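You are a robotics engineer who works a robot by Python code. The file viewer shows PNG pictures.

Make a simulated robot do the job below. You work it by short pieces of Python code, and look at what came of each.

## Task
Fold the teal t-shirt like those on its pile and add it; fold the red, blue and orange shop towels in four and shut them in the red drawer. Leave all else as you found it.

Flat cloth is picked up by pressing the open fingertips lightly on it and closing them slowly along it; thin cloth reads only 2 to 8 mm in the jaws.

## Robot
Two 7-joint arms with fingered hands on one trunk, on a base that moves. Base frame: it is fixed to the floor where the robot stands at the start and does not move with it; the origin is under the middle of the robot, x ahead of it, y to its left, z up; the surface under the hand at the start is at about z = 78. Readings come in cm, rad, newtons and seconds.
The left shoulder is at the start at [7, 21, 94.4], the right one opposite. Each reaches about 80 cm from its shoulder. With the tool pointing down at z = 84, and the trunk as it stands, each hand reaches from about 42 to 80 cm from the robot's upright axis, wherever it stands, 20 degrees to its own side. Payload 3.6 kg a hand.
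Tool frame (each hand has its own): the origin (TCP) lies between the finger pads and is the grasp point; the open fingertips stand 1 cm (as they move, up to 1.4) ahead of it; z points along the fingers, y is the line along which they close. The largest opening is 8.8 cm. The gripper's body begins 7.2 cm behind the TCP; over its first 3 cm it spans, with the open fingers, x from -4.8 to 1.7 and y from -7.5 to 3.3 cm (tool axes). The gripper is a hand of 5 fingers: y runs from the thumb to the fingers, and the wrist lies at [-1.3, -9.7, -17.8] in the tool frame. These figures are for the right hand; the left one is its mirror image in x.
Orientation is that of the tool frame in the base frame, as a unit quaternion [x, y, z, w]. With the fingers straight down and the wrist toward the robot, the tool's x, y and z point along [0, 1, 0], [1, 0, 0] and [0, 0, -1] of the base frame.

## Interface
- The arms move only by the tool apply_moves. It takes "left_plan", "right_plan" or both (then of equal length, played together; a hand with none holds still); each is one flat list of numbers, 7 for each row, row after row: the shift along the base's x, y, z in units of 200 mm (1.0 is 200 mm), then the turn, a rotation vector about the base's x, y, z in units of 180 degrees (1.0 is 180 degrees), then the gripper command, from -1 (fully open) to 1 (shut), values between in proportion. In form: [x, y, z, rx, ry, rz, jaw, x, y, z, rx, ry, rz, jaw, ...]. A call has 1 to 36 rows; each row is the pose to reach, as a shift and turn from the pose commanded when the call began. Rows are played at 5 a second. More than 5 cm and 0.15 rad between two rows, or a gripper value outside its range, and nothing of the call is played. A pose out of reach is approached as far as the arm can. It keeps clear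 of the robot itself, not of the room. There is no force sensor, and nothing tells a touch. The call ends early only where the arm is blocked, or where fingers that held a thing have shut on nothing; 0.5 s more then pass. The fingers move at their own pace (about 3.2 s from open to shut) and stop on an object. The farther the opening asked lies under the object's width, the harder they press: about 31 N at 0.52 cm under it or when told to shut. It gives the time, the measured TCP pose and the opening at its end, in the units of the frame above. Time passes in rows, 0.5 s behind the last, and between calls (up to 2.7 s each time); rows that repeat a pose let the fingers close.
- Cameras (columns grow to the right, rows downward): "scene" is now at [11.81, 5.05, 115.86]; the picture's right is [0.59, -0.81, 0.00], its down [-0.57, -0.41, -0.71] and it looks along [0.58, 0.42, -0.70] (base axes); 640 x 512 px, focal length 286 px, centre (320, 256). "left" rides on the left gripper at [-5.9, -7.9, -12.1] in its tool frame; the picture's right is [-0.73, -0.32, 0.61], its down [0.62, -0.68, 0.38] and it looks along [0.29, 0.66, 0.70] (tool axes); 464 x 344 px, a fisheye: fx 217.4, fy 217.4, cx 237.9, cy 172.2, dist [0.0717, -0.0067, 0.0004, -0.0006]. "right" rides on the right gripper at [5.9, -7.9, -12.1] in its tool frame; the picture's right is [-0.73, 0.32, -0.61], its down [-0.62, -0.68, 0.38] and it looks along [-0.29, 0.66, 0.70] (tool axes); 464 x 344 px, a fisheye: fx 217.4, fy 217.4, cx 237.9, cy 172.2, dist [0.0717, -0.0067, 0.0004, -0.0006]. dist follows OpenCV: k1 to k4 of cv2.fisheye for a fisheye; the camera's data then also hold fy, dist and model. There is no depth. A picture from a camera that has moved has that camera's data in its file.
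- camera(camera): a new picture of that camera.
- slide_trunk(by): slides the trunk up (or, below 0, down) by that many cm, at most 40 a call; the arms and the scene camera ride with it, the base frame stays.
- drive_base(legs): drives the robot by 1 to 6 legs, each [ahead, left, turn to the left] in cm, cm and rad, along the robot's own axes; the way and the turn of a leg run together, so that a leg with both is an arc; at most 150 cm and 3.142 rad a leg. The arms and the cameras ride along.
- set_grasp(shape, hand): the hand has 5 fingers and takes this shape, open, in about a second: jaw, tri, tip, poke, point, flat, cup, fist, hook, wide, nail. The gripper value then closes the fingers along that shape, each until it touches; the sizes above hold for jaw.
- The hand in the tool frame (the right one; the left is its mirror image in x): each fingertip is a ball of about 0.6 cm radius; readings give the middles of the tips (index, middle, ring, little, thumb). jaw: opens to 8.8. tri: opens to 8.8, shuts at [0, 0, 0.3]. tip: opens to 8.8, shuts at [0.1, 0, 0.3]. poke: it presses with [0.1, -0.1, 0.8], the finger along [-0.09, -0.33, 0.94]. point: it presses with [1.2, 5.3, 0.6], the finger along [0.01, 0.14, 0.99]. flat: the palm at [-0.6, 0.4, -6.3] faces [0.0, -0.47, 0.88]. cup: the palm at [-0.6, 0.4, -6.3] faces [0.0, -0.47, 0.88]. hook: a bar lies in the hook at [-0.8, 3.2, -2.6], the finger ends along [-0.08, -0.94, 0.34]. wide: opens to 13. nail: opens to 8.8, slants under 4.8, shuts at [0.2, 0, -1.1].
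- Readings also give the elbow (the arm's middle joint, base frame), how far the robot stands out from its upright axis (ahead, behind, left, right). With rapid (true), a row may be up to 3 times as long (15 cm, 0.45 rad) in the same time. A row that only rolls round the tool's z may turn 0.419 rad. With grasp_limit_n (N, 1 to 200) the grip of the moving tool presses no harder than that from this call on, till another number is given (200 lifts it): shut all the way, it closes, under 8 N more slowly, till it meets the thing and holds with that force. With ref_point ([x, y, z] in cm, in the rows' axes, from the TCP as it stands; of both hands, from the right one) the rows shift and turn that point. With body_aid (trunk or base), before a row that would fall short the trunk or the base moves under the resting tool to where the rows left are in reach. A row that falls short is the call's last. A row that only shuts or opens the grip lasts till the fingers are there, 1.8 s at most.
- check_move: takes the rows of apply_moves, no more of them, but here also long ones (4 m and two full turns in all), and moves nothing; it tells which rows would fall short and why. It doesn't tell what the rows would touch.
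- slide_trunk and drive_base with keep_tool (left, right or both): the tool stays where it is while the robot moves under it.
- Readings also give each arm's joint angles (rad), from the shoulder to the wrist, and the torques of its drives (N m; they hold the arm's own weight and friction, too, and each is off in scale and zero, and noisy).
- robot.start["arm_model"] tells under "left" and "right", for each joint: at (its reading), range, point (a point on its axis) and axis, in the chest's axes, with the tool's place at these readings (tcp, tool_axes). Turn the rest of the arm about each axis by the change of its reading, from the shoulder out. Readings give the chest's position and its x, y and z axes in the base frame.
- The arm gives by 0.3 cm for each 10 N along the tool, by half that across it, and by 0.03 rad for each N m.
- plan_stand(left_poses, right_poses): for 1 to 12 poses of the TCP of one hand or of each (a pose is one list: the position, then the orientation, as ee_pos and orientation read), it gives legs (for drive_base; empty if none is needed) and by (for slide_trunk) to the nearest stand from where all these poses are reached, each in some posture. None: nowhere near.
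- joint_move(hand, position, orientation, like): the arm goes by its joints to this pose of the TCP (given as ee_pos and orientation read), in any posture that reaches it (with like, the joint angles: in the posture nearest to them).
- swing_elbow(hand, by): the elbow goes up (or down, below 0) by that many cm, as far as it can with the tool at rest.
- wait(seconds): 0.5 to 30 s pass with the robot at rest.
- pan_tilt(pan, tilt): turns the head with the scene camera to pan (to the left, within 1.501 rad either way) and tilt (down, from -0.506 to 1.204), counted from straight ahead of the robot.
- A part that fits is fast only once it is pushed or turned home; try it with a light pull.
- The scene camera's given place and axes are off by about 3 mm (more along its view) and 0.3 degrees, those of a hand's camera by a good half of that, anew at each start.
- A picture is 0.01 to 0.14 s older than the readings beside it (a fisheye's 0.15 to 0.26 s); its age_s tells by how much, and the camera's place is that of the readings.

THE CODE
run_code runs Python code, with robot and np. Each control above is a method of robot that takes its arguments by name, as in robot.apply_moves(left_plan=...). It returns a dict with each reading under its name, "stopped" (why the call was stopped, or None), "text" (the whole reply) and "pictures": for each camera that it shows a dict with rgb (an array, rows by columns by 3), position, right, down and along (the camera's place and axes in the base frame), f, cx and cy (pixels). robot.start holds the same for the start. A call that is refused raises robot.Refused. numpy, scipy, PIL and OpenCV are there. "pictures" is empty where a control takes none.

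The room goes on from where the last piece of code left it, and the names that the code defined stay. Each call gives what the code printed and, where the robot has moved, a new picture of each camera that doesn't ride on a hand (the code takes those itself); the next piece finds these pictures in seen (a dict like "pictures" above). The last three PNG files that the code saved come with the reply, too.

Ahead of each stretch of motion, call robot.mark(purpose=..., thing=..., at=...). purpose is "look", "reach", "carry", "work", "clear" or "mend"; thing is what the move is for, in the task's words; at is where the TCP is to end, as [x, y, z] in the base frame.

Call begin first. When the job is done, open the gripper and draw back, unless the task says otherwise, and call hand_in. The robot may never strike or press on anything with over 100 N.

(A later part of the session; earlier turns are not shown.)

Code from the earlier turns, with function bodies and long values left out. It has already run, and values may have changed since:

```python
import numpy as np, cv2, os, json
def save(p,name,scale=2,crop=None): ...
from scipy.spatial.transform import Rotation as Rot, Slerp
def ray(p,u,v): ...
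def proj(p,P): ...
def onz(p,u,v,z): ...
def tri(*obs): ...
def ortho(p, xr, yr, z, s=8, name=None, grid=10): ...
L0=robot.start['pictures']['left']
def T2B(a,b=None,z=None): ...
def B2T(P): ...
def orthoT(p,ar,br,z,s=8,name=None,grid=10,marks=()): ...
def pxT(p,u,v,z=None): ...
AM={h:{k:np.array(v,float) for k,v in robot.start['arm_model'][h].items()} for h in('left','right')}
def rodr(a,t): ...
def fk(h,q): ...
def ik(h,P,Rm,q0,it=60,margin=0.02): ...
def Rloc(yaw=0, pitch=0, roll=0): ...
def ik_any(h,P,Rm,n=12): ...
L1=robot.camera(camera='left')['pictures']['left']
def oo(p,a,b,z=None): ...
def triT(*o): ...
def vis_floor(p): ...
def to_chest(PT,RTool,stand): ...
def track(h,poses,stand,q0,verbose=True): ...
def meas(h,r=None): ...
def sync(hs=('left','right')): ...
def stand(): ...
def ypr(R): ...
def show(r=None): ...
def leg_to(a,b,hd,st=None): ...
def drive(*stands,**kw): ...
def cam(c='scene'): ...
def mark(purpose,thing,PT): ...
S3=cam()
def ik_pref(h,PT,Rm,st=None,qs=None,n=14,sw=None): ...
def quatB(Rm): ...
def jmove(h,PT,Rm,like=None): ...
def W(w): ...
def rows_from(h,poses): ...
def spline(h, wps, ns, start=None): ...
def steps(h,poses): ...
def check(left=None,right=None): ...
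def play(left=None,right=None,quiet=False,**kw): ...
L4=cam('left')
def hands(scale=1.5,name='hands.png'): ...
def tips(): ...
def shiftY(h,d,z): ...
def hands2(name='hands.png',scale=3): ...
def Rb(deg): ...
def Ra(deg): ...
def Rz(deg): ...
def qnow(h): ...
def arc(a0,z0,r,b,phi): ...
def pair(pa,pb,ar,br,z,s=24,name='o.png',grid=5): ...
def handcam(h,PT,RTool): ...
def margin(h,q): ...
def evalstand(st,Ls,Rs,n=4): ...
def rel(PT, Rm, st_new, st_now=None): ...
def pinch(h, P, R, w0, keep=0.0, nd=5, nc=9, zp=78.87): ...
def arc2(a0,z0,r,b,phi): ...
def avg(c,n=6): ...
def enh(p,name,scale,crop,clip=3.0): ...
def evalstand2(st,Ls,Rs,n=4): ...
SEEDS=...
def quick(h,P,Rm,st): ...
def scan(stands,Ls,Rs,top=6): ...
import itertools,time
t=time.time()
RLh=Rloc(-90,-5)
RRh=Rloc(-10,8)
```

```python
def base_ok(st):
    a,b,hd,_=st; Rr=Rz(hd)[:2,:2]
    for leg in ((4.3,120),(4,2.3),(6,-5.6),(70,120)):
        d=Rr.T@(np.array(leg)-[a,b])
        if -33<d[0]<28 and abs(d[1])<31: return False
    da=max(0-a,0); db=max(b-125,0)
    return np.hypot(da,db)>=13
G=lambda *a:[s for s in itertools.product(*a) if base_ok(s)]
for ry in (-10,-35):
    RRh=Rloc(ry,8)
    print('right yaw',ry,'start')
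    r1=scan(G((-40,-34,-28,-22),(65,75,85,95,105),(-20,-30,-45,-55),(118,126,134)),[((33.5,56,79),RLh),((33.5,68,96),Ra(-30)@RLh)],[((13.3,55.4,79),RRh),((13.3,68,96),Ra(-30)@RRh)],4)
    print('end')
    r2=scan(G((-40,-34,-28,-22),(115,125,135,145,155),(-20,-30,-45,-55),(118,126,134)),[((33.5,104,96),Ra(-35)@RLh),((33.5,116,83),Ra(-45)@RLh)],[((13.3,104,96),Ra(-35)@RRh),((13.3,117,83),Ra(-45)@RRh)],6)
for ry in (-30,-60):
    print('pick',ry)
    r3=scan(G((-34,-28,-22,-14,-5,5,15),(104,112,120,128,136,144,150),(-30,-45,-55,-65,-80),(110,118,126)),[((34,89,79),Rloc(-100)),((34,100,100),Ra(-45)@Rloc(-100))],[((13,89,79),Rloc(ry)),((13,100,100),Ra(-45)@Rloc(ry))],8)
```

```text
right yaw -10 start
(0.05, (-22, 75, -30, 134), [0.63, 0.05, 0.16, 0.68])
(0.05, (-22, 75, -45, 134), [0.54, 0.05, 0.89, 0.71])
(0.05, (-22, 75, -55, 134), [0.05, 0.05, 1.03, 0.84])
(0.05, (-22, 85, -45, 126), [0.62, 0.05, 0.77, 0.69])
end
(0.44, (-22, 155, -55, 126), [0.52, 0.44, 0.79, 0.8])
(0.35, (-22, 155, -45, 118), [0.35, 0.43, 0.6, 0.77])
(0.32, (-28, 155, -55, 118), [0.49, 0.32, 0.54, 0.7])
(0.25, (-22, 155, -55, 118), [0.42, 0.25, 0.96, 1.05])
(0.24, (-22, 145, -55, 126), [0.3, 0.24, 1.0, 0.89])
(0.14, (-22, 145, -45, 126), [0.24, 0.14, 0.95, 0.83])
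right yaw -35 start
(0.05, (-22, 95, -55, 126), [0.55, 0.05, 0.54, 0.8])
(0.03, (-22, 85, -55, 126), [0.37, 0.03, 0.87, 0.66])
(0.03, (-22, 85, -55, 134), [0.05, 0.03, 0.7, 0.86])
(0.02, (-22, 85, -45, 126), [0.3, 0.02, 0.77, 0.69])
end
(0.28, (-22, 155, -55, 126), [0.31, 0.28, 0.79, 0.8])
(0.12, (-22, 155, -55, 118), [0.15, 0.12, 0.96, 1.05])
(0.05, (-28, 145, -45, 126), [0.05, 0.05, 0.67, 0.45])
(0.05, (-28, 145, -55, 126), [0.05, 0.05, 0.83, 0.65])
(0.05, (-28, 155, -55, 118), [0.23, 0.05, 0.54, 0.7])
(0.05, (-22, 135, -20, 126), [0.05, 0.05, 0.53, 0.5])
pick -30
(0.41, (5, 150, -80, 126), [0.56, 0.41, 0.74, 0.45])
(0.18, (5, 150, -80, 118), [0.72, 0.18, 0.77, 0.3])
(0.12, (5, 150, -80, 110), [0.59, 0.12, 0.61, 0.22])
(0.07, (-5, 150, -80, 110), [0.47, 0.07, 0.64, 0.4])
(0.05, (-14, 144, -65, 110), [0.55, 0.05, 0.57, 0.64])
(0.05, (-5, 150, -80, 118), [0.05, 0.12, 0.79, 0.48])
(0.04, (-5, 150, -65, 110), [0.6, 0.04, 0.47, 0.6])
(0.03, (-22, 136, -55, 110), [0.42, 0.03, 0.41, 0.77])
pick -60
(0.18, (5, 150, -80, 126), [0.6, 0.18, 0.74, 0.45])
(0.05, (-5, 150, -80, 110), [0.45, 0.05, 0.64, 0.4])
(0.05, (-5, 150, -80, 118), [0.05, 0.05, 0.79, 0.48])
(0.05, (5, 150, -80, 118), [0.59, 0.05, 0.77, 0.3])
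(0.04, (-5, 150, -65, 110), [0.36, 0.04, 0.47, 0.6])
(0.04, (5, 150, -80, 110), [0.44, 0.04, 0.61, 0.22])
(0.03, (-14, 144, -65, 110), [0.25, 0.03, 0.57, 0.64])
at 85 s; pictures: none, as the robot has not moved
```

```python
# analytic test over the elbow's swing (model at zero angles: shoulder, 3 cm elbow offset, wrist)
Z0={h:fk(h,np.zeros(7)) for h in AM}
def swing_all(h,P,Rm,n=72):
    p0,R0,pts,axs=Z0[h]; S=pts[1]; E0=pts[3].copy(); W0=pts[5]; E0[1]=S[1]; W0=W0.copy(); W0[1]=S[1]
    Rh=Rm@R0.T; Wd=P-Rh@(p0-pts[5]); d=np.linalg.norm(Wd-S)
    u=E0-S; f=W0-E0; lu=np.linalg.norm(u); lf=np.linalg.norm(f)
    c=(d*d-lu*lu-lf*lf)/(2*lu*lf)
    if abs(c)>1: return None
    ang0=np.arctan2(u[0],-u[2])-np.arctan2(f[0],-f[2]); q4=np.arccos(c)+ang0
    R4=rodr(np.array([0,-1.,0]),q4); w=u+R4@f; wd=(Wd-S)/d
    ax=np.cross(w/d,wd); Rs=rodr(ax/np.linalg.norm(ax),np.arctan2(np.linalg.norm(ax),w@wd/d))
    ps=np.linspace(-np.pi,np.pi,n,endpoint=False)
    R3=Rot.from_rotvec(ps[:,None]*wd).as_matrix()@Rs
    sg=1 if h=='left' else -1
    e=Rot.from_matrix(R3).as_euler('YXZ'); q1=-e[:,0]; q2=sg*e[:,1]; q3=sg*e[:,2]
    Rw=np.transpose(R3@R4,(0,2,1))@Rh
    e=Rot.from_matrix(Rw).as_euler('ZYZ'); q5=sg*e[:,0]; q6=-e[:,1]; q7=sg*e[:,2]
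    wrap=lambda x:(x+np.pi)%(2*np.pi)-np.pi
    A=np.stack([q1,q2,q3,np.full(n,q4),q5,q6,q7],1)
    B=A.copy(); B[:,0]=wrap(q1+np.pi); B[:,1]=wrap(np.pi-q2); B[:,2]=wrap(q3+np.pi)
    Q=np.vstack([A,B]); El=np.vstack([S+R3@u]*2)
    return Q,El
import warnings; warnings.filterwarnings('ignore')
def bestq(h,PT,Rm,st,ez=(-32,10),ey=16):
    Pc,Rc=to_chest(PT,Rm,st); o=swing_all(h,Pc,Rc)
    if o is None: return -1,None,None
    Q,El=o; lo,hi=AM[h]['range'].T; M=np.minimum(Q-lo,hi-Q); M[:,3]=np.minimum(Q[:,3]-0.3,hi[3]-Q[:,3])
    m=M.min(1); sg=1 if h=='left' else -1
    m[(El[:,2]>ez[1])|(El[:,2]+st[3]<90)|(sg*El[:,1]<ey)]=-1
    i=np.argmax(m); return round(float(m[i]),2),Q[i],El[i]
m,q,e=bestq('right',(13.3,55.4,79),Rloc(0,10),(-25,66,-10,126)); print(m,q.round(2),e.round(0)); print(fk('right',q)[0],to_chest((13.3,55.4,79),Rloc(0,10),(-25,66,-10,126))[0])
m,q,e=bestq('left',(33.3,55.4,79),Rloc(-50,10),(-25,66,-10,126)); print(m,q.round(2),e.round(0)); print(fk('left',q)[:2],to_chest((33.3,55.4,79),Rloc(-50,10),(-25,66,-10,126)))
def scan(stands,Ls,Rs,top=5):
    res=[]
    for st in stands:
        ms=[]
        for h,P,Rm in [('right',*x) for x in Rs]+[('left',*x) for x in Ls]:
            ms.append(bestq(h,P,Rm,st)[0])
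            if ms[-1]<0: break
        if ms[-1]>=0: res.append((min(ms),st,ms))
    res.sort(key=lambda x:-x[0])
    for r_ in res[:top]: print('  ',r_)
    return res
t=time.time()
for ry,ly in ((90,-90),(45,-45),(20,-70),(0,-90),(0,0)):
    RRh=Rloc(ry,0); RLh=Rloc(ly,0)
    print(ry,ly,'start')
    scan(G((-36,-30,-24,-18),(55,65,75,85,95),(0,-15,-30,-45),(118,126,134)),[((33.5,56,79),RLh),((33.5,68,96),Ra(-15)@RLh)],[((13.3,55.4,79),RRh),((13.3,68,96),Ra(-15)@RRh)],3)
    print('end')
    scan(G((-36,-30,-24),(105,115,125,135,145,155),(0,-15,-30,-45),(118,126,134)),[((33.5,104,96),Ra(-15)@RLh),((33.5,116,83),Ra(-45)@RLh)],[((13.3,104,96),Ra(-15)@RRh),((13.3,117,83),Ra(-45)@RRh)],4)
print(time.time()-t)
```

```text
0.5 [-0.2   0.14 -0.59  1.89 -0.39 -0.92  0.55] [  3. -24. -31.]
[ 39.57933094  -3.77396229 -46.97438773] [ 39.55880762  -3.78823698 -47.        ]
0.68 [ 0.97  0.28 -1.61  1.03  0.77 -0.32  0.47] [ 32.  26. -17.]
(array([ 59.30429218,  -0.14287567, -46.981277  ]), array([[ 0.64392651,  0.75353959,  0.13246812],
       [ 0.76509012, -0.63448931, -0.10982062],
       [ 0.00129546,  0.17206642, -0.98509019]])) (array([ 59.25496268,  -0.31527342, -47.        ]), array([[ 0.64278761,  0.75440651,  0.13302222],
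       [ 0.76604444, -0.63302222, -0.1116189 ],
       [ 0.        ,  0.17364818, -0.98480775]]))
90 -90 start
   (0.52, (-18, 85, -30, 118), [0.55, 0.52, 0.73, 0.69])
   (0.5, (-18, 75, -30, 118), [0.64, 0.5, 0.83, 0.54])
   (0.49, (-18, 75, -30, 126), [0.64, 0.49, 0.9, 0.65])
end
   (0.31, (-24, 125, -15, 118), [0.48, 0.31, 0.71, 0.43])
   (0.27, (-24, 135, -30, 118), [0.4, 0.27, 0.79, 0.6])
   (0.21, (-24, 135, -30, 126), [0.45, 0.21, 0.71, 0.39])
   (0.12, (-24, 115, 0, 118), [0.31, 0.32, 0.54, 0.12])
45 -45 start
   (0.61, (-24, 95, -45, 118), [0.68, 0.62, 0.61, 0.65])
   (0.56, (-18, 95, -45, 126), [0.73, 0.57, 0.56, 0.58])
   (0.53, (-18, 85, -45, 134), [0.69, 0.55, 0.72, 0.53])
end
   (0.38, (-24, 145, -45, 134), [0.71, 0.38, 0.7, 0.39])
   (0.36, (-24, 145, -45, 126), [0.63, 0.36, 0.77, 0.87])
   (0.35, (-24, 145, -45, 118), [0.58, 0.35, 0.7, 0.99])
   (0.32, (-24, 145, -30, 118), [0.58, 0.32, 0.47, 0.88])
20 -70 start
   (0.5, (-24, 95, -45, 118), [0.82, 0.56, 0.5, 0.78])
   (0.44, (-18, 95, -45, 126), [0.91, 0.44, 0.49, 0.67])
   (0.4, (-24, 85, -45, 118), [0.77, 0.4, 0.85, 0.58])
end
   (0.23, (-24, 145, -30, 126), [0.64, 0.28, 0.23, 0.24])
   (0.23, (-24, 145, -45, 126), [0.7, 0.23, 0.82, 0.7])
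   (0.16, (-24, 145, -45, 118), [0.63, 0.16, 0.88, 0.92])
   (0.15, (-24, 145, -30, 118), [0.57, 0.15, 0.46, 0.73])
0 -90 start
   (0.31, (-18, 95, -45, 118), [0.77, 0.31, 0.67, 0.68])
   (0.25, (-18, 95, -45, 126), [0.87, 0.35, 0.25, 0.78])
   (0.2, (-24, 95, -45, 118), [0.77, 0.43, 0.2, 0.85])
end
   (0.28, (-24, 145, -45, 126), [0.6, 0.28, 0.64, 0.48])
   (0.02, (-24, 135, -30, 126), [0.35, 0.02, 0.71, 0.39])
0 0 start
   (0.23, (-18, 95, -45, 118), [0.77, 0.31, 0.29, 0.23])
   (0.21, (-24, 95, -45, 118), [0.77, 0.43, 0.21, 0.31])
   (0.2, (-18, 85, -30, 126), [0.65, 0.2, 0.28, 0.29])
end
   (0.34, (-24, 145, -45, 134), [0.64, 0.34, 0.5, 0.75])
   (0.28, (-24, 145, -45, 126), [0.6, 0.28, 0.41, 0.77])
   (0.15, (-24, 135, -30, 134), [0.39, 0.15, 0.5, 0.78])
   (0.02, (-24, 135, -30, 126), [0.35, 0.02, 0.44, 0.85])
1.6668469905853271
at 85 s; pictures: none, as the robot has not moved
```

```python
RRh=Rloc(25,0); RLh=Rloc(-35,0)
print('start'); scan(G((-26,-22,-18),(80,85,90,95,100),(-30,-38,-45),(118.5,124)),[((33.5,56,79),RLh),((33.5,68,98),Ra(-20)@RLh)],[((13.3,55.4,79),RRh),((13.3,68,98),Ra(-20)@RRh)],4)
print('end'); scan(G((-28,-24,-20,-15),(130,135,140,145,150),(-30,-38,-45,-55),(118.5,124)),[((33.5,108,96),Ra(-20)@RLh),((33.5,116,83),Ra(-45)@RLh)],[((13.3,108,96),Ra(-20)@RRh),((13.3,117,83),Ra(-45)@RRh)],6)
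for ry,ly in ((-90,-90),(-65,-115),(-45,-110),(-30,-100),(-45,-135)):
    print('pick',ry,ly)
    scan(G((-28,-24,-20,-14,-8,0,10,20),(112,120,128,136,142,148),(-35,-45,-55,-65,-75,-90),(118.5,124)),[((34,89,79),Rloc(ly)),((34,95,112),Ra(-60)@Rloc(ly))],[((13,89,79),Rloc(ry)),((13,95,112),Ra(-60)@Rloc(ry))],4)
    print('lay')
    scan(G((-26,-22,-18,-15),(17,24,30,35),(0,-8,-15),(118.5,124,130)),[((65,27,114),Rb(-65)@Rloc(ly+90)),((35,27,84),Rb(-40)@Rloc(ly+90))],[((65,6,114),Rb(-65)@Rloc(ry+90)),((35,6,84),Rb(-40)@Rloc(ry+90))],3)
```

```text
start
   (0.54, (-22, 95, -45, 118.5), [0.82, 0.54, 0.61, 0.55])
   (0.49, (-22, 90, -45, 124), [0.82, 0.49, 0.65, 0.49])
   (0.47, (-26, 90, -38, 118.5), [0.84, 0.47, 0.58, 0.65])
   (0.46, (-26, 90, -45, 118.5), [0.74, 0.46, 0.63, 0.57])
end
   (0.38, (-28, 150, -45, 124), [0.67, 0.38, 0.77, 0.73])
   (0.36, (-28, 150, -38, 124), [0.66, 0.36, 0.54, 0.55])
   (0.36, (-28, 150, -45, 118.5), [0.62, 0.36, 0.73, 0.96])
   (0.34, (-24, 150, -45, 124), [0.64, 0.34, 0.71, 0.91])
   (0.34, (-20, 150, -55, 124), [0.67, 0.34, 0.57, 1.01])
   (0.33, (-24, 150, -45, 118.5), [0.64, 0.33, 0.66, 1.04])
pick -90 -90
   (0.22, (0, 148, -75, 124), [0.46, 0.22, 0.55, 0.47])
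   (0.17, (10, 148, -90, 124), [0.45, 0.34, 0.77, 0.17])
   (0.11, (10, 148, -90, 118.5), [0.47, 0.26, 0.71, 0.11])
   (0.06, (0, 148, -75, 118.5), [0.41, 0.06, 0.77, 0.41])
lay
pick -65 -115
   (0.26, (0, 148, -75, 118.5), [0.61, 0.26, 0.56, 0.5])
   (0.25, (0, 148, -75, 124), [0.63, 0.35, 0.25, 0.55])
   (0.21, (10, 148, -90, 124), [0.55, 0.39, 0.92, 0.21])
   (0.16, (10, 148, -90, 118.5), [0.61, 0.34, 0.89, 0.16])
lay
pick -45 -110
   (0.34, (0, 148, -75, 124), [0.68, 0.37, 0.34, 0.53])
   (0.23, (0, 148, -75, 118.5), [0.75, 0.23, 0.61, 0.48])
   (0.2, (10, 148, -90, 124), [0.56, 0.35, 0.95, 0.2])
   (0.17, (-8, 148, -75, 118.5), [0.48, 0.17, 0.26, 0.67])
lay
pick -30 -100
   (0.3, (0, 148, -75, 124), [0.65, 0.3, 0.47, 0.5])
   (0.19, (10, 148, -90, 124), [0.47, 0.35, 0.86, 0.19])
   (0.13, (-8, 148, -75, 118.5), [0.47, 0.13, 0.43, 0.62])
   (0.12, (0, 148, -75, 118.5), [0.76, 0.12, 0.71, 0.44])
lay
pick -45 -135
   (0.26, (10, 148, -90, 124), [0.56, 0.35, 0.74, 0.26])
   (0.22, (10, 148, -90, 118.5), [0.64, 0.31, 0.86, 0.22])
   (0.14, (0, 148, -75, 118.5), [0.75, 0.23, 0.14, 0.59])
lay
   (0.35, (-15, 35, 0, 118.5), [0.56, 0.63, 0.35, 0.6])
at 85 s; pictures: none, as the robot has not moved
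```

```python
save(S3,'a.png',5,(220,440,420,512))
st3=np.array([-41.4,82.3,0])
for z in (25,30,35):
    print(z,[ (B2T(onz(S3,u,v,z))-st3).round(1)[:2].tolist() for u,v in((280,468),(360,468),(258,484),(384,484),(248,508),(394,508))])
pc=handcam('right',(12.06,57.77,85.95),Rloc(49.2,-20.7,22.3))
for z in (25,30,35):
    print(z,[ (B2T(onz(pc,u/1.5,v/1.5,z))-st3).round(1)[:2].tolist() for u,v in((135,216),(90,225),(45,248),(33,370),(55,395),(120,392),(160,385),(72,265),(72,350))])
print(tri((L0,450,233),(L1,437,247)), [onz(L4,424,305,z).round(1) for z in (10,20)])
print('legs', pxT(S3,232,409,0),pxT(S3,497,407,0))
```

```text
25 [[22.0, 12.8], [21.9, -13.0], [18.0, 19.3], [17.8, -20.1], [12.4, 21.5], [12.2, -22.3]]
30 [[21.6, 12.2], [21.5, -12.4], [17.8, 18.4], [17.6, -19.3], [12.4, 20.6], [12.2, -21.3]]
35 [[21.2, 11.6], [21.1, -11.9], [17.5, 17.6], [17.4, -18.4], [12.4, 19.6], [12.2, -20.3]]
25 [[15.1, 20.7], [0.8, 21.9], [-15.2, 19.1], [-21.2, -13.8], [-14.5, -21.1], [5.6, -23.1], [16.5, -23.3], [-5.2, 11.6], [-6.9, -10.8]]
30 [[17.5, 17.6], [4.1, 18.8], [-10.9, 16.1], [-16.5, -14.6], [-10.2, -21.4], [8.6, -23.3], [18.8, -23.5], [-1.5, 9.1], [-3.1, -11.8]]
35 [[19.8, 14.6], [7.4, 15.6], [-6.5, 13.2], [-11.8, -15.4], [-5.9, -21.7], [11.6, -23.5], [21.0, -23.7], [2.2, 6.7], [0.7, -12.8]]
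(array([20.5 , 24.13, 30.82]), [3.1, 2.3]) [array([  8.4, 111.7,  10. ]), array([ 10.3, 112.2,  20. ])]
legs [  3.7 120.8   0. ] [3.9 3.6 0. ]
at 85 s; pictures: a.png
```

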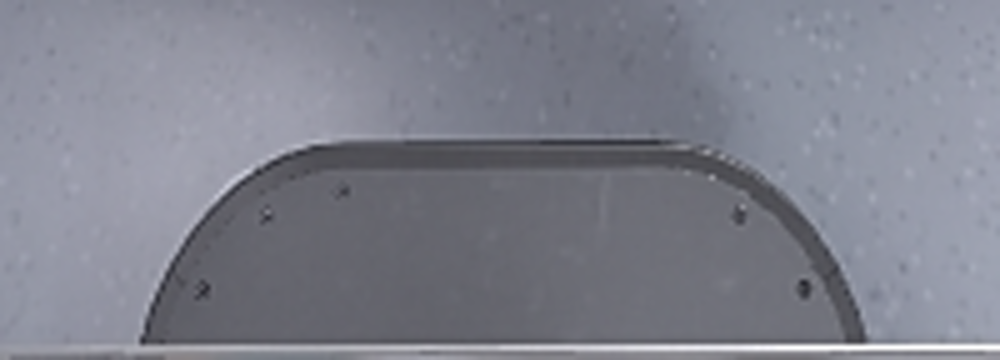

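```python
def base_clear(st):
    a,b,hd=st[:3]; Rr=Rz(hd)[:2,:2]; out=[]
    for leg in ((4,120.8),(4,3.2),(6,-5.6),(70,120.8)):
        d=np.abs(Rr.T@(np.array(leg)-[a,b])); q=np.maximum(d-11.5,0)
        out.append(min(np.linalg.norm(q)-11,np.linalg.norm(d-[17,17])-5)-2)
    return min(out)
def base_ok(st):
    a,b=st[:2]; da=max(0-a,0); db=max(b-125,0)
    return base_clear(st)>=3 and np.hypot(da,db)>=11
for ry,ly in ((-90,-90),(-65,-115),(-45,-110),(-55,-100)):
    print('pick',ry,ly)
    scan(G((-20,-14,-8,-2,4,10,20),(136,140,144,148,152),(-55,-65,-75,-90),(118.5,124)),[((34,89,79),Rloc(ly)),((34,92,112),Ra(-60)@Rloc(ly))],[((13,89,79),Rloc(ry)),((13,92,112),Ra(-60)@Rloc(ry))],4)
    print('lay')
    scan(G((-24,-18,-14,-11),(17,24,30,33,36),(0,-8,-15),(118.5,124)),[((65,27,114),Rb(-65)@Rloc(ly+90)),((35,27,84),Rb(-40)@Rloc(ly+90))],[((65,6,114),Rb(-65)@Rloc(ry+90)),((35,6,84),Rb(-40)@Rloc(ry+90))],3)
```

```text
pick -90 -90
   (0.43, (20, 152, -90, 124), [0.64, 0.51, 0.74, 0.43])
   (0.38, (20, 152, -90, 118.5), [0.59, 0.45, 0.63, 0.38])
   (0.36, (10, 152, -75, 118.5), [0.48, 0.36, 0.58, 0.6])
   (0.33, (10, 152, -90, 118.5), [0.43, 0.33, 0.74, 0.37])
lay
   (0.45, (-14, 33, -8, 124), [0.59, 0.74, 0.51, 0.45])
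   (0.42, (-11, 33, -8, 124), [0.84, 0.66, 0.51, 0.42])
   (0.38, (-14, 36, -8, 124), [0.55, 0.77, 0.43, 0.38])
pick -65 -115
   (0.43, (20, 152, -90, 124), [0.65, 0.47, 0.71, 0.43])
   (0.42, (10, 152, -90, 118.5), [0.52, 0.43, 0.85, 0.42])
   (0.39, (10, 152, -90, 124), [0.39, 0.52, 0.66, 0.47])
   (0.38, (20, 152, -90, 118.5), [0.78, 0.43, 0.83, 0.38])
lay
   (0.61, (-11, 33, -8, 124), [0.76, 0.69, 0.69, 0.61])
   (0.55, (-11, 36, -8, 124), [0.71, 0.73, 0.63, 0.55])
   (0.5, (-14, 33, -8, 124), [0.5, 0.78, 0.67, 0.61])
pick -45 -110
   (0.43, (20, 152, -90, 124), [0.49, 0.48, 0.74, 0.43])
   (0.41, (10, 152, -90, 118.5), [0.51, 0.45, 0.88, 0.41])
   (0.38, (20, 152, -90, 118.5), [0.72, 0.44, 0.81, 0.38])
   (0.33, (10, 152, -75, 118.5), [0.84, 0.33, 0.45, 0.63])
lay
   (0.58, (-11, 33, -8, 124), [0.67, 0.72, 0.66, 0.58])
   (0.51, (-11, 36, -8, 124), [0.6, 0.77, 0.6, 0.51])
   (0.48, (-11, 33, 0, 124), [0.88, 0.65, 0.48, 0.56])
pick -55 -100
   (0.43, (20, 152, -90, 124), [0.59, 0.47, 0.78, 0.43])
   (0.39, (-2, 148, -75, 124), [0.6, 0.39, 0.4, 0.65])
   (0.39, (4, 152, -75, 118.5), [0.77, 0.39, 0.44, 0.66])
   (0.39, (10, 152, -90, 118.5), [0.52, 0.46, 0.84, 0.39])
lay
   (0.5, (-11, 33, -8, 124), [0.72, 0.71, 0.59, 0.5])
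   (0.45, (-11, 36, -8, 124), [0.66, 0.75, 0.53, 0.45])
   (0.43, (-14, 33, -8, 124), [0.43, 0.8, 0.58, 0.51])
at 85 s; pictures: none, as the robot has not moved
```

```python
for ry,ly in((25,-35),(35,-35)):
  RRh=Rloc(ry,0); RLh=Rloc(ly,0)
  for hd in (-25,-30,-35,-40):
    print(ry,ly,hd,'clear',round(min(base_clear((-29.5,b,hd)) for b in range(80,150,2)),1))
    scan(G((-29.5,),(76,80,84,88,92),(hd,),(118.5,)),[((33.5,56,79),RLh),((33.5,66,97),Ra(-20)@RLh)],[((13.3,55.4,79),RRh),((13.3,66,97),Ra(-20)@RRh)],2)
    scan(G((-29.5,),(130,134,138,142,146,150),(hd,),(118.5,)),[((33.5,110,95),Ra(-20)@RLh),((33.5,116,83),Ra(-45)@RLh)],[((13.3,110,95),Ra(-20)@RRh),((13.3,117,83),Ra(-45)@RRh)],3)
```

```text
25 -35 -25 clear 3.9
   (0.34, (-29.5, 80, -25, 118.5), [0.79, 0.34, 0.53, 0.8])
   (0.32, (-29.5, 76, -25, 118.5), [0.73, 0.32, 0.73, 0.79])
   (0.24, (-29.5, 146, -25, 118.5), [0.55, 0.24, 0.44, 0.53])
   (0.22, (-29.5, 142, -25, 118.5), [0.51, 0.22, 0.62, 0.71])
   (0.2, (-29.5, 138, -25, 118.5), [0.49, 0.2, 0.77, 0.84])
25 -35 -30 clear 3.3
   (0.46, (-29.5, 84, -30, 118.5), [0.83, 0.48, 0.46, 0.77])
   (0.4, (-29.5, 80, -30, 118.5), [0.77, 0.4, 0.7, 0.78])
   (0.31, (-29.5, 150, -30, 118.5), [0.59, 0.31, 0.34, 0.48])
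   (0.27, (-29.5, 146, -30, 118.5), [0.54, 0.27, 0.62, 0.69])
   (0.23, (-29.5, 142, -30, 118.5), [0.52, 0.23, 0.77, 0.84])
25 -35 -35 clear 2.8
   (0.47, (-29.5, 84, -35, 118.5), [0.8, 0.47, 0.64, 0.76])
   (0.39, (-29.5, 80, -35, 118.5), [0.77, 0.39, 0.72, 0.71])
   (0.33, (-29.5, 150, -35, 118.5), [0.59, 0.33, 0.57, 0.65])
   (0.29, (-29.5, 146, -35, 118.5), [0.58, 0.29, 0.78, 0.82])
   (0.25, (-29.5, 142, -35, 118.5), [0.57, 0.25, 0.77, 0.94])
25 -35 -40 clear 2.6
   (0.48, (-29.5, 88, -40, 118.5), [0.75, 0.48, 0.56, 0.74])
   (0.4, (-29.5, 84, -40, 118.5), [0.71, 0.4, 0.71, 0.71])
   (0.36, (-29.5, 150, -40, 118.5), [0.63, 0.36, 0.74, 0.78])
   (0.32, (-29.5, 146, -40, 118.5), [0.61, 0.32, 0.76, 0.92])
   (0.15, (-29.5, 142, -40, 118.5), [0.57, 0.15, 0.76, 1.04])
35 -35 -25 clear 3.9
   (0.45, (-29.5, 80, -25, 118.5), [0.81, 0.45, 0.53, 0.8])
   (0.44, (-29.5, 76, -25, 118.5), [0.79, 0.44, 0.73, 0.79])
   (0.31, (-29.5, 146, -25, 118.5), [0.55, 0.31, 0.44, 0.53])
   (0.29, (-29.5, 142, -25, 118.5), [0.53, 0.29, 0.62, 0.71])
   (0.26, (-29.5, 138, -25, 118.5), [0.53, 0.26, 0.77, 0.84])
35 -35 -30 clear 3.3
   (0.49, (-29.5, 80, -30, 118.5), [0.81, 0.49, 0.7, 0.78])
   (0.46, (-29.5, 84, -30, 118.5), [0.83, 0.51, 0.46, 0.77])
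   (0.34, (-29.5, 150, -30, 118.5), [0.59, 0.37, 0.34, 0.48])
   (0.33, (-29.5, 146, -30, 118.5), [0.57, 0.33, 0.62, 0.69])
   (0.29, (-29.5, 142, -30, 118.5), [0.58, 0.29, 0.77, 0.84])
35 -35 -35 clear 2.8
   (0.5, (-29.5, 84, -35, 118.5), [0.8, 0.5, 0.64, 0.76])
   (0.42, (-29.5, 80, -35, 118.5), [0.77, 0.42, 0.72, 0.71])
   (0.38, (-29.5, 150, -35, 118.5), [0.59, 0.38, 0.57, 0.65])
   (0.35, (-29.5, 146, -35, 118.5), [0.61, 0.35, 0.78, 0.82])
   (0.33, (-29.5, 142, -35, 118.5), [0.58, 0.33, 0.77, 0.94])
35 -35 -40 clear 2.6
   (0.5, (-29.5, 88, -40, 118.5), [0.72, 0.5, 0.56, 0.74])
   (0.42, (-29.5, 84, -40, 118.5), [0.69, 0.42, 0.71, 0.71])
   (0.43, (-29.5, 150, -40, 118.5), [0.61, 0.43, 0.74, 0.78])
   (0.36, (-29.5, 146, -40, 118.5), [0.61, 0.36, 0.76, 0.92])
   (0.22, (-29.5, 142, -40, 118.5), [0.59, 0.22, 0.76, 1.04])
at 85 s; pictures: none, as the robot has not moved
```

```python
out=[]
for ry,ly,hd,zc,roll in itertools.product((35,45,60,75),(-35,-50),(-10,-15,-20,-25),(118.5,124),(35,45)):
    RRh=Rloc(ry,0); RLh=Rloc(ly,0)
    for b0 in (68,72,76,80,84):
        s0=(-29.5,b0,hd,zc); s1=(-29.5,b0+44,hd,zc)
        ms=[bestq('right',(13.3,55.4,79),RRh,s0)[0],bestq('right',(13.3,66,97),Ra(-20)@RRh,s0)[0],bestq('right',(13.3,117,83),Ra(-roll)@RRh,s1)[0]]
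        if min(ms)<0: continue
        ms+=[bestq('left',(33.5,56,79),RLh,s0)[0],bestq('left',(33.5,66,97),Ra(-20)@RLh,s0)[0],bestq('left',(33.5,117,83),Ra(-45)@RLh,s1)[0]]
        out.append((min(ms),ry,ly,hd,zc,roll,b0,ms))
out.sort(key=lambda x:-x[0])
for o in out[:8]: print(o)
for o in [o for o in out if o[1]<=45][:6]: print(o)
```

```text
(0.31, 60, -35, -15, 118.5, 35, 76, [0.8, 0.52, 0.31, 0.38, 0.82, 0.95])
(0.31, 60, -35, -20, 118.5, 35, 80, [0.78, 0.55, 0.34, 0.31, 0.8, 1.01])
(0.31, 75, -35, -20, 118.5, 35, 80, [0.69, 0.51, 0.32, 0.31, 0.8, 1.01])
(0.3, 75, -35, -15, 118.5, 35, 76, [0.73, 0.52, 0.3, 0.38, 0.82, 0.95])
(0.28, 60, -50, -15, 118.5, 35, 76, [0.8, 0.52, 0.31, 0.28, 0.91, 0.74])
(0.28, 75, -35, -10, 118.5, 35, 72, [0.77, 0.52, 0.28, 0.39, 0.84, 0.86])
(0.28, 75, -50, -10, 118.5, 35, 72, [0.77, 0.52, 0.28, 0.31, 0.92, 0.66])
(0.28, 75, -50, -15, 118.5, 35, 76, [0.73, 0.52, 0.3, 0.28, 0.91, 0.74])
(0.23, 45, -35, -20, 118.5, 35, 80, [0.83, 0.48, 0.23, 0.31, 0.8, 1.01])
(0.22, 45, -50, -20, 118.5, 35, 80, [0.83, 0.48, 0.23, 0.22, 0.89, 0.83])
(0.18, 35, -35, -25, 118.5, 35, 84, [0.83, 0.52, 0.19, 0.18, 0.79, 1.06])
(0.18, 45, -35, -25, 118.5, 35, 84, [0.8, 0.53, 0.29, 0.18, 0.79, 1.06])
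(0.13, 45, -35, -15, 118.5, 35, 76, [0.74, 0.42, 0.13, 0.38, 0.82, 0.95])
(0.13, 45, -50, -15, 118.5, 35, 76, [0.74, 0.42, 0.13, 0.28, 0.91, 0.74])
at 85 s; pictures: none, as the robot has not moved
```

```python
mark('reach','teal t-shirt',(33,55.9,85))
drive((-29,79,-20))
RLh=Rloc(-35,-5); RRh=Rloc(50,5)
pl=spline('left',[((33,55.9,85),RLh,W(5.6))],[10]); pr=spline('right',[((8,52,89),None,W(5.6)),((13.6,56.3,85),RRh,W(5.6))],[5,5])
c=check(pl,pr)
if 'every row is in reach' in c['text']:
    play(pl,pr)
    L5,R5=hands()
    S4=cam(); pair(L5,R5,(5,42),(46,70),78.6,22)
```

```text
t 87.5 stopped None stand [-28.6  78.8 -19.5 118.5]
  left [28.59 84.37 91.02] [-42.2  10.2   0.3] w 5.88 q [ 0.85  1.2  -1.11  2.02  0.83 -0.74  0.58] elb [  5. 119. 110.]
  right [-2.64 44.08 92.01] [42.7  0.3 -0. ] w 5.93 q [ 0.7   1.53 -1.01  2.31  1.58 -0.75 -0.42] elb [-36.  27. 117.]
every row is in reach
left fingertips at the last pose, as now bent (base frame): [[75.7, 77.8, 84.4], [76.3, 79.2, 84.4], [76.8, 80.5, 84.7], [77.5, 81.5, 85.8], [69.3, 81.0, 85.1]]
right fingertips at the last pose, as now bent (base frame): [[54.8, 79.2, 85.0], [56.0, 78.6, 85.0], [57.3, 77.9, 85.2], [58.2, 77.2, 86.3], [52.0, 72.6, 84.4]]
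t 91.2 stopped None stand [-28.6  78.8 -19.5 118.5]
  left [32.99 55.89 85.03] [-35.   -5.   -0.2] w 5.65 q [ 1.13  0.08 -1.22  0.92  0.74 -1.04  0.58] elb [ 12.  87. 106.]
  right [13.61 56.26 85.01] [49.9  4.9  0.2] w 5.7 q [ 0.8   0.76 -1.1   1.84  1.26 -0.9  -0.35] elb [-18.  33. 103.]
at 91 s; pictures: scene, hands.png, o.png
```

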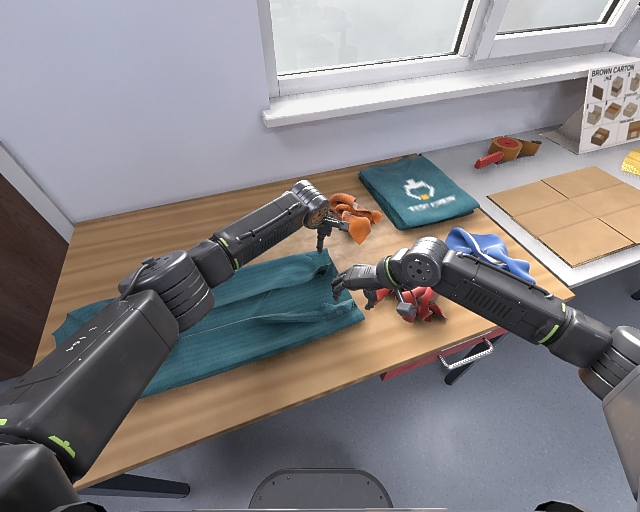

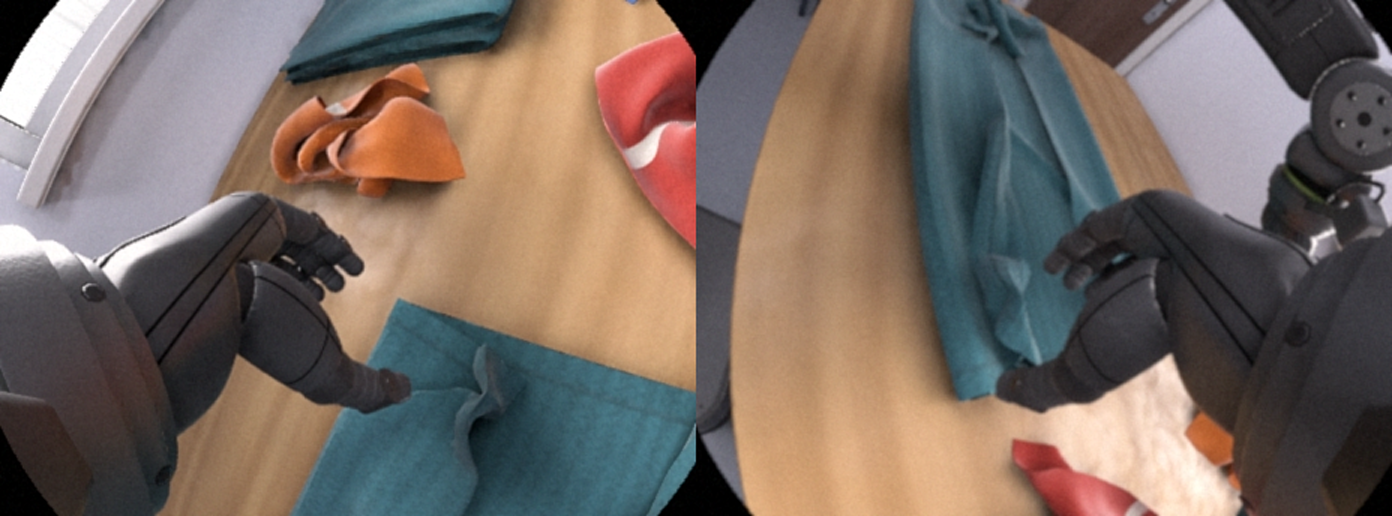

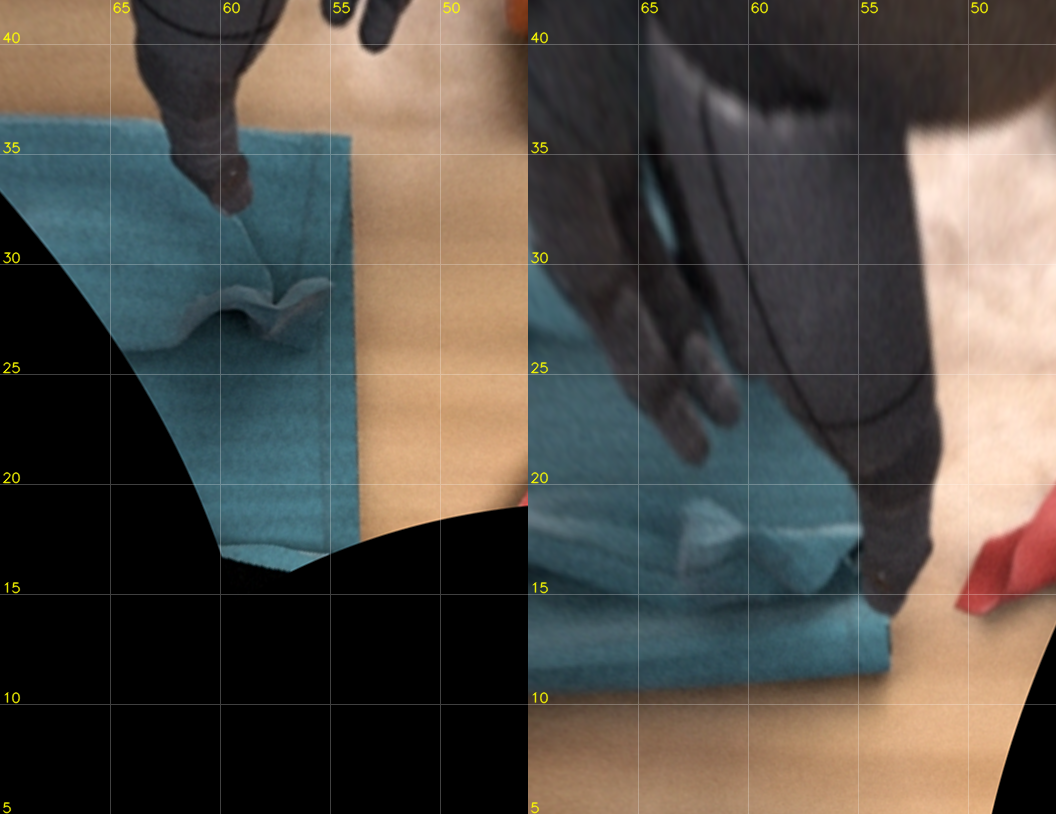

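```python
mark('work','teal t-shirt',(32.5,56.5,79))
pl=pinch('left',(33.2,56.0),RLh,5.6,-0.4,nd=3,nc=10,zp=79.0); pr=pinch('right',(13.2,56.7),RRh,5.6,0.4,nd=3,nc=10,zp=79.1)
c=check(pl,pr)
if 'every row is in reach' in c['text']:
    play(pl,pr,grasp_limit_n=14); tips()
    L5,R5=hands2()
```

```text
every row is in reach
left fingertips at the last pose, as now bent (base frame): [[74.9, 78.4, 78.4], [75.4, 79.8, 78.4], [75.9, 81.0, 78.7], [76.7, 82.1, 79.8], [68.7, 81.5, 79.1]]
right fingertips at the last pose, as now bent (base frame): [[54.6, 80.2, 79.1], [55.9, 79.5, 79.1], [57.2, 79.0, 79.3], [58.1, 78.2, 80.4], [51.9, 73.8, 78.5]]
t 97.5 stopped None stand [-28.6  78.8 -19.5 118.5]
  left [32.48 56.57 79.15] [-35.1  -5.   -0.2] w 0.7 q [ 1.04  0.04 -1.23  0.79  0.7  -0.92  0.55] elb [ 10.  86. 104.]
  right [13.78 57.5  79.35] [50.   5.3  0.2] w 0.98 q [ 0.72  0.69 -1.14  1.72  1.21 -0.8  -0.42] elb [-18.  34. 100.]
   left [[-0.63, 0.96, 0.44], [0.87, 1.04, 0.27], [2.36, 0.57, 0.13], [3.59, 0.6, -1.01], [-0.26, -0.38, 0.06]] [12.86, -1.01, 2.08, 1.96, 0.16, -0.04, 0.05]
   right [[0.53, 1.21, 0.32], [-1.04, 1.18, 0.32], [-2.36, 0.81, 0.15], [-3.63, 0.8, -1.01], [0.25, -0.42, 0.12]] [8.04, 3.21, 1.9, 1.86, -0.19, -0.41, -0.18]
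at 97 s; pictures: scene, hands.png
```

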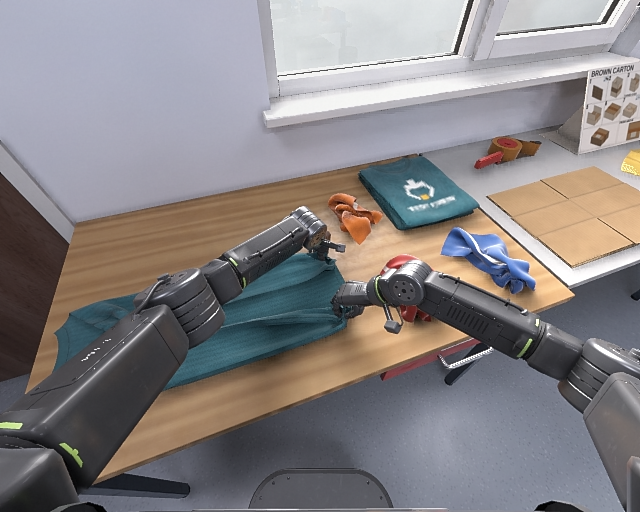

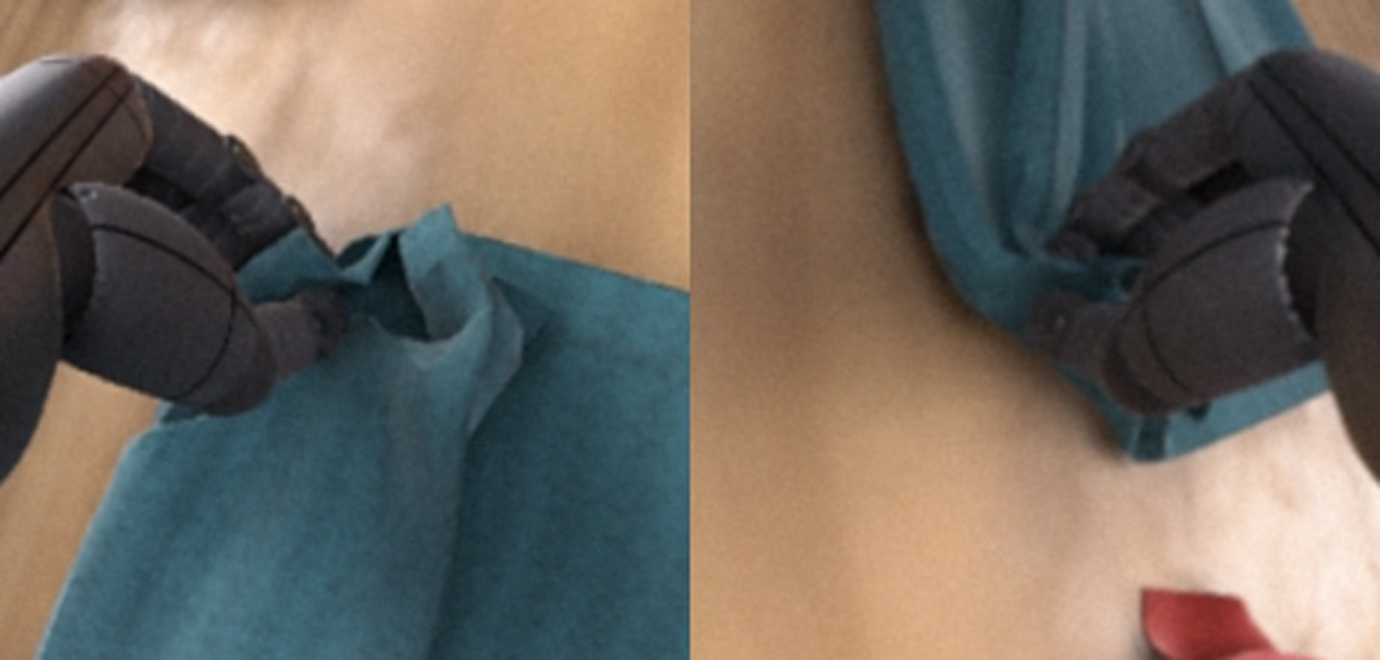

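```python
mark('work','teal t-shirt',(32.7,115.5,83))
pl=spline('left',[((32.6,58.0,85.5),Ra(-6)@RLh,None),((32.8,65.5,96),Ra(-22)@RLh,None)],[3,5])
pr=spline('right',[((13.7,58.8,85.5),Ra(-6)@RRh,None),((13.5,66.2,96),Ra(-20)@RRh,None)],[3,5])
c=check(pl,pr)
if 'every row is in reach' in c['text']:
    r=play(pl,pr); tips()
    L5,R5=hands()
```

```text
every row is in reach
left fingertips at the last pose, as now bent (base frame): [[71.0, 87.9, 96.0], [71.6, 89.3, 95.6], [71.7, 90.7, 95.3], [72.3, 92.2, 95.9], [69.8, 88.9, 96.0]]
right fingertips at the last pose, as now bent (base frame): [[51.4, 86.6, 95.4], [52.8, 86.0, 95.7], [53.8, 85.1, 96.3], [54.7, 84.9, 97.6], [51.0, 85.1, 95.9]]
t 100.3 stopped None stand [-28.6  78.8 -19.5 118.6]
  left [32.8  65.66 96.05] [-34.4   7.7 -18. ] w 0.49 q [ 1.02  0.6  -0.99  1.59  0.93 -0.98  0.67] elb [ 12. 103. 106.]
  right [13.52 66.31 96.  ] [ 49.5 -10.4 -12.7] w 0.91 q [ 1.34  0.45 -1.44  2.02  1.05 -1.31  0.28] elb [ -6.  37. 112.]
   left [[-0.44, 0.96, 0.38], [0.92, 0.91, 0.32], [2.3, 0.35, -0.01], [3.6, 0.54, -1.01], [-0.22, -0.43, -0.01]] [13.61, 2.14, 5.45, 2.27, -0.07, 0.63, 0.02]
   right [[0.53, 1.21, 0.32], [-0.95, 1.13, 0.29], [-2.38, 0.77, -0.02], [-3.63, 0.8, -1.01], [0.22, -0.53, 0.17]] [11.69, 0.12, 4.41, 1.13, -0.39, 0.23, -0.19]
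at 100 s; pictures: scene, hands.png
```

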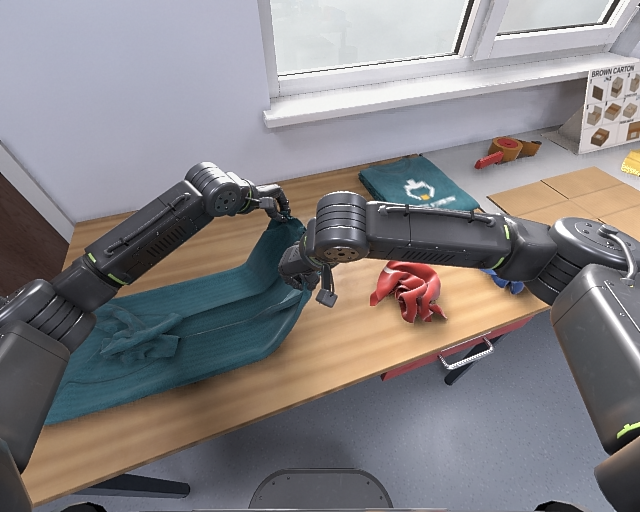

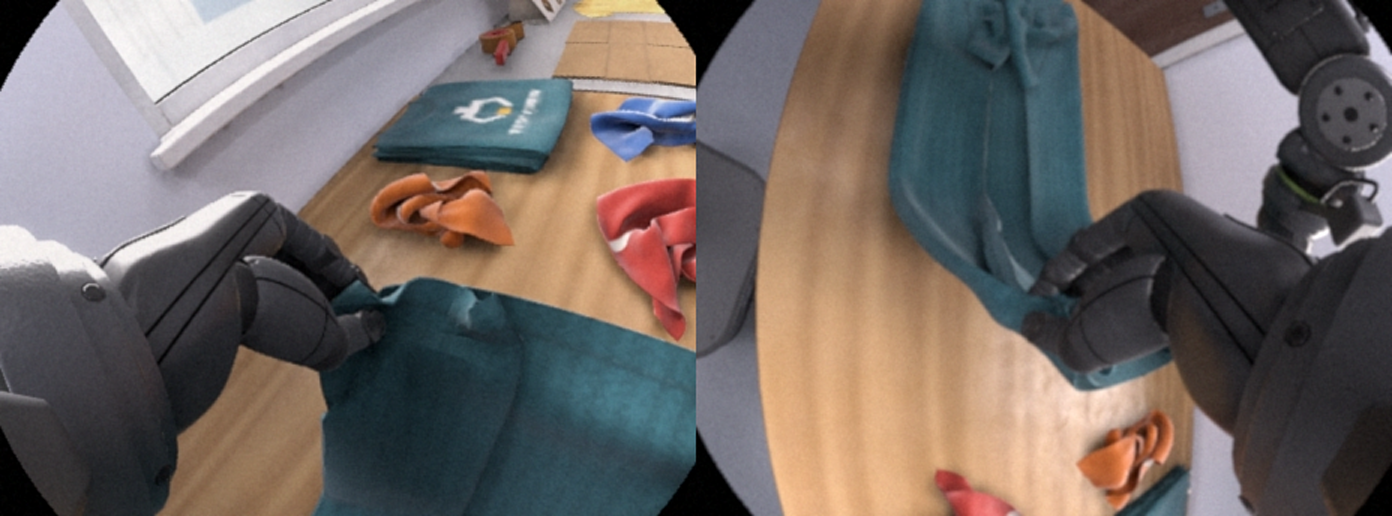

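```python
s=stand(); print(base_clear((s[0],s[1]+42,s[2])))
drive((s[0]-0.3,s[1]+42,s[2])); tips()
L5,R5=hands()
S4=cam(); orthoT(S4,(-5,60),(60,135),78.6,12,'o.png')
```

```text
6.220098403828004
t 103.3 stopped None stand [-29.  121.  -19.4 118.6]
  left [ 32.64 107.96  96.06] [-34.3   7.8 -18.1] w 0.48 q [ 1.02  0.6  -0.99  1.59  0.93 -0.98  0.67] elb [ 12. 145. 106.]
  right [ 13.33 108.51  95.99] [ 49.4 -10.4 -12.8] w 0.91 q [ 1.34  0.45 -1.44  2.02  1.05 -1.31  0.28] elb [ -6.  79. 112.]
   left [[-0.44, 0.96, 0.38], [0.92, 0.91, 0.32], [2.3, 0.35, -0.01], [3.6, 0.54, -1.01], [-0.22, -0.43, -0.01]] [13.8, 1.24, 5.37, 2.08, -0.01, 0.69, 0.01]
   right [[0.53, 1.21, 0.32], [-0.95, 1.13, 0.29], [-2.38, 0.77, -0.02], [-3.63, 0.8, -1.01], [0.22, -0.53, 0.17]] [12.12, -0.49, 4.68, 1.05, -0.21, 0.21, -0.21]
at 104 s; pictures: scene, hands.png, o.png
```

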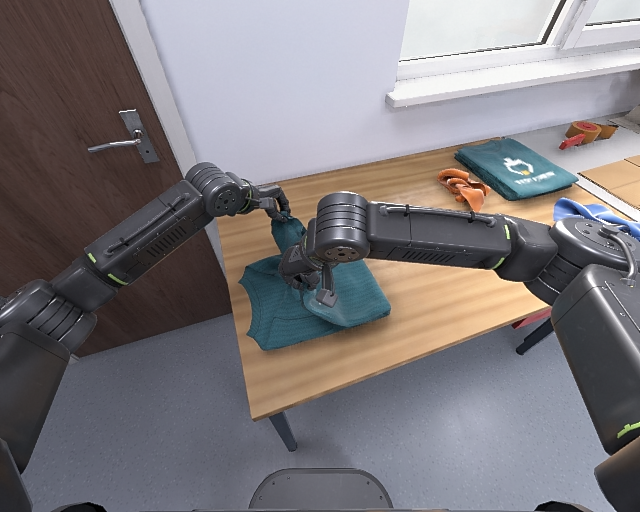

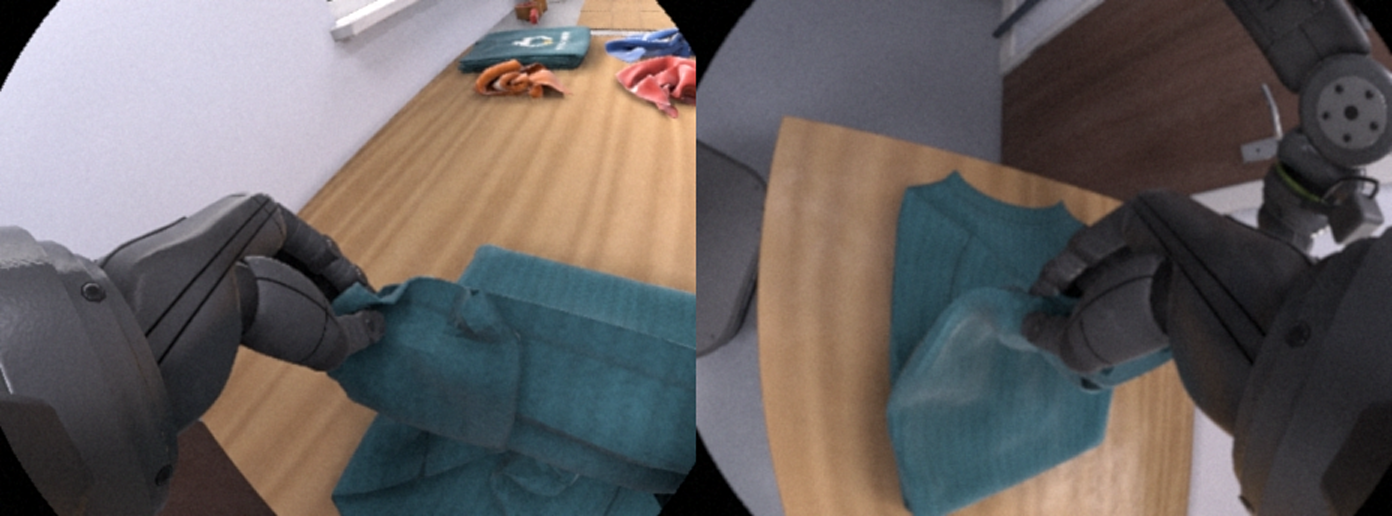

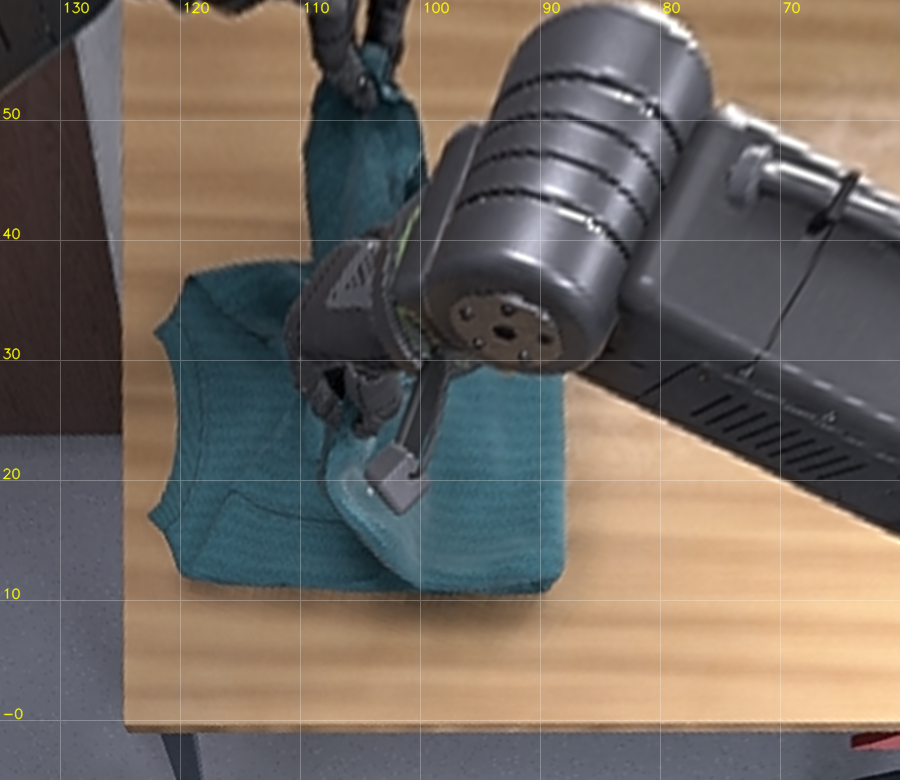

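```python
st=stand()
for roll in (35,45,55,65): print(roll,bestq('left',(33,116,83),Ra(-roll)@RLh,st)[0],bestq('right',(13.6,116,83),Ra(-roll)@RRh,st)[0])
pl=spline('left',[((32.9,113,90.5),Ra(-42)@RLh,None),((33.1,115.8,83.0),Ra(-55)@RLh,None)],[4,5])
pr=spline('right',[((13.6,113.3,90.5),Ra(-28)@RRh,None),((13.7,116.0,82.8),Ra(-38)@RRh,None)],[4,5])
c=check(pl,pr)
if 'every row is in reach' in c['text']:
    r=play(pl,pr); tips()
    L5,R5=hands()
    S4=cam(); orthoT(S4,(-5,60),(60,135),79.5,12,'o.png')
```

```text
35 1.1 0.33
45 1.01 -0.06
55 0.83 -1.0
65 0.69 -1.0
every row is in reach
left fingertips at the last pose, as now bent (base frame): [[60.3, 137.1, 83.4], [60.7, 138.0, 82.5], [60.9, 139.2, 81.6], [61.5, 140.7, 81.4], [59.1, 137.8, 82.9]]
right fingertips at the last pose, as now bent (base frame): [[40.8, 134.9, 81.9], [41.9, 134.3, 82.5], [43.0, 133.8, 83.4], [43.8, 133.9, 84.7], [40.2, 133.6, 82.8]]
t 106.7 stopped None stand [-29.  121.  -19.4 118.3]
  left [ 33.05 115.61  82.97] [-26.2  24.5 -47.5] w 0.49 q [ 0.42  0.58 -0.55  1.28  2.   -0.51 -0.63] elb [  2. 149.  95.]
  right [ 13.69 116.04  82.82] [ 45.5 -23.6 -25.5] w 0.65 q [ 1.39 -0.03 -1.92  1.66  0.88 -1.27  0.54] elb [  0.  92. 112.]
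   left [[-0.37, 1.13, 0.37], [0.89, 0.98, 0.38], [2.3, 0.35, -0.01], [3.6, 0.54, -1.01], [-0.17, -0.26, 0.08]] [10.87, 4.22, 3.38, 4.13, 0.35, 0.24, 0.08]
   right [[0.48, 1.05, 0.37], [-0.95, 1.04, 0.23], [-2.32, 0.64, 0.09], [-3.58, 0.7, -1.04], [0.16, -0.57, 0.09]] [12.09, -1.25, 4.32, 0.59, -0.36, -0.22, -0.17]
at 107 s; pictures: scene, hands.png, o.png
```

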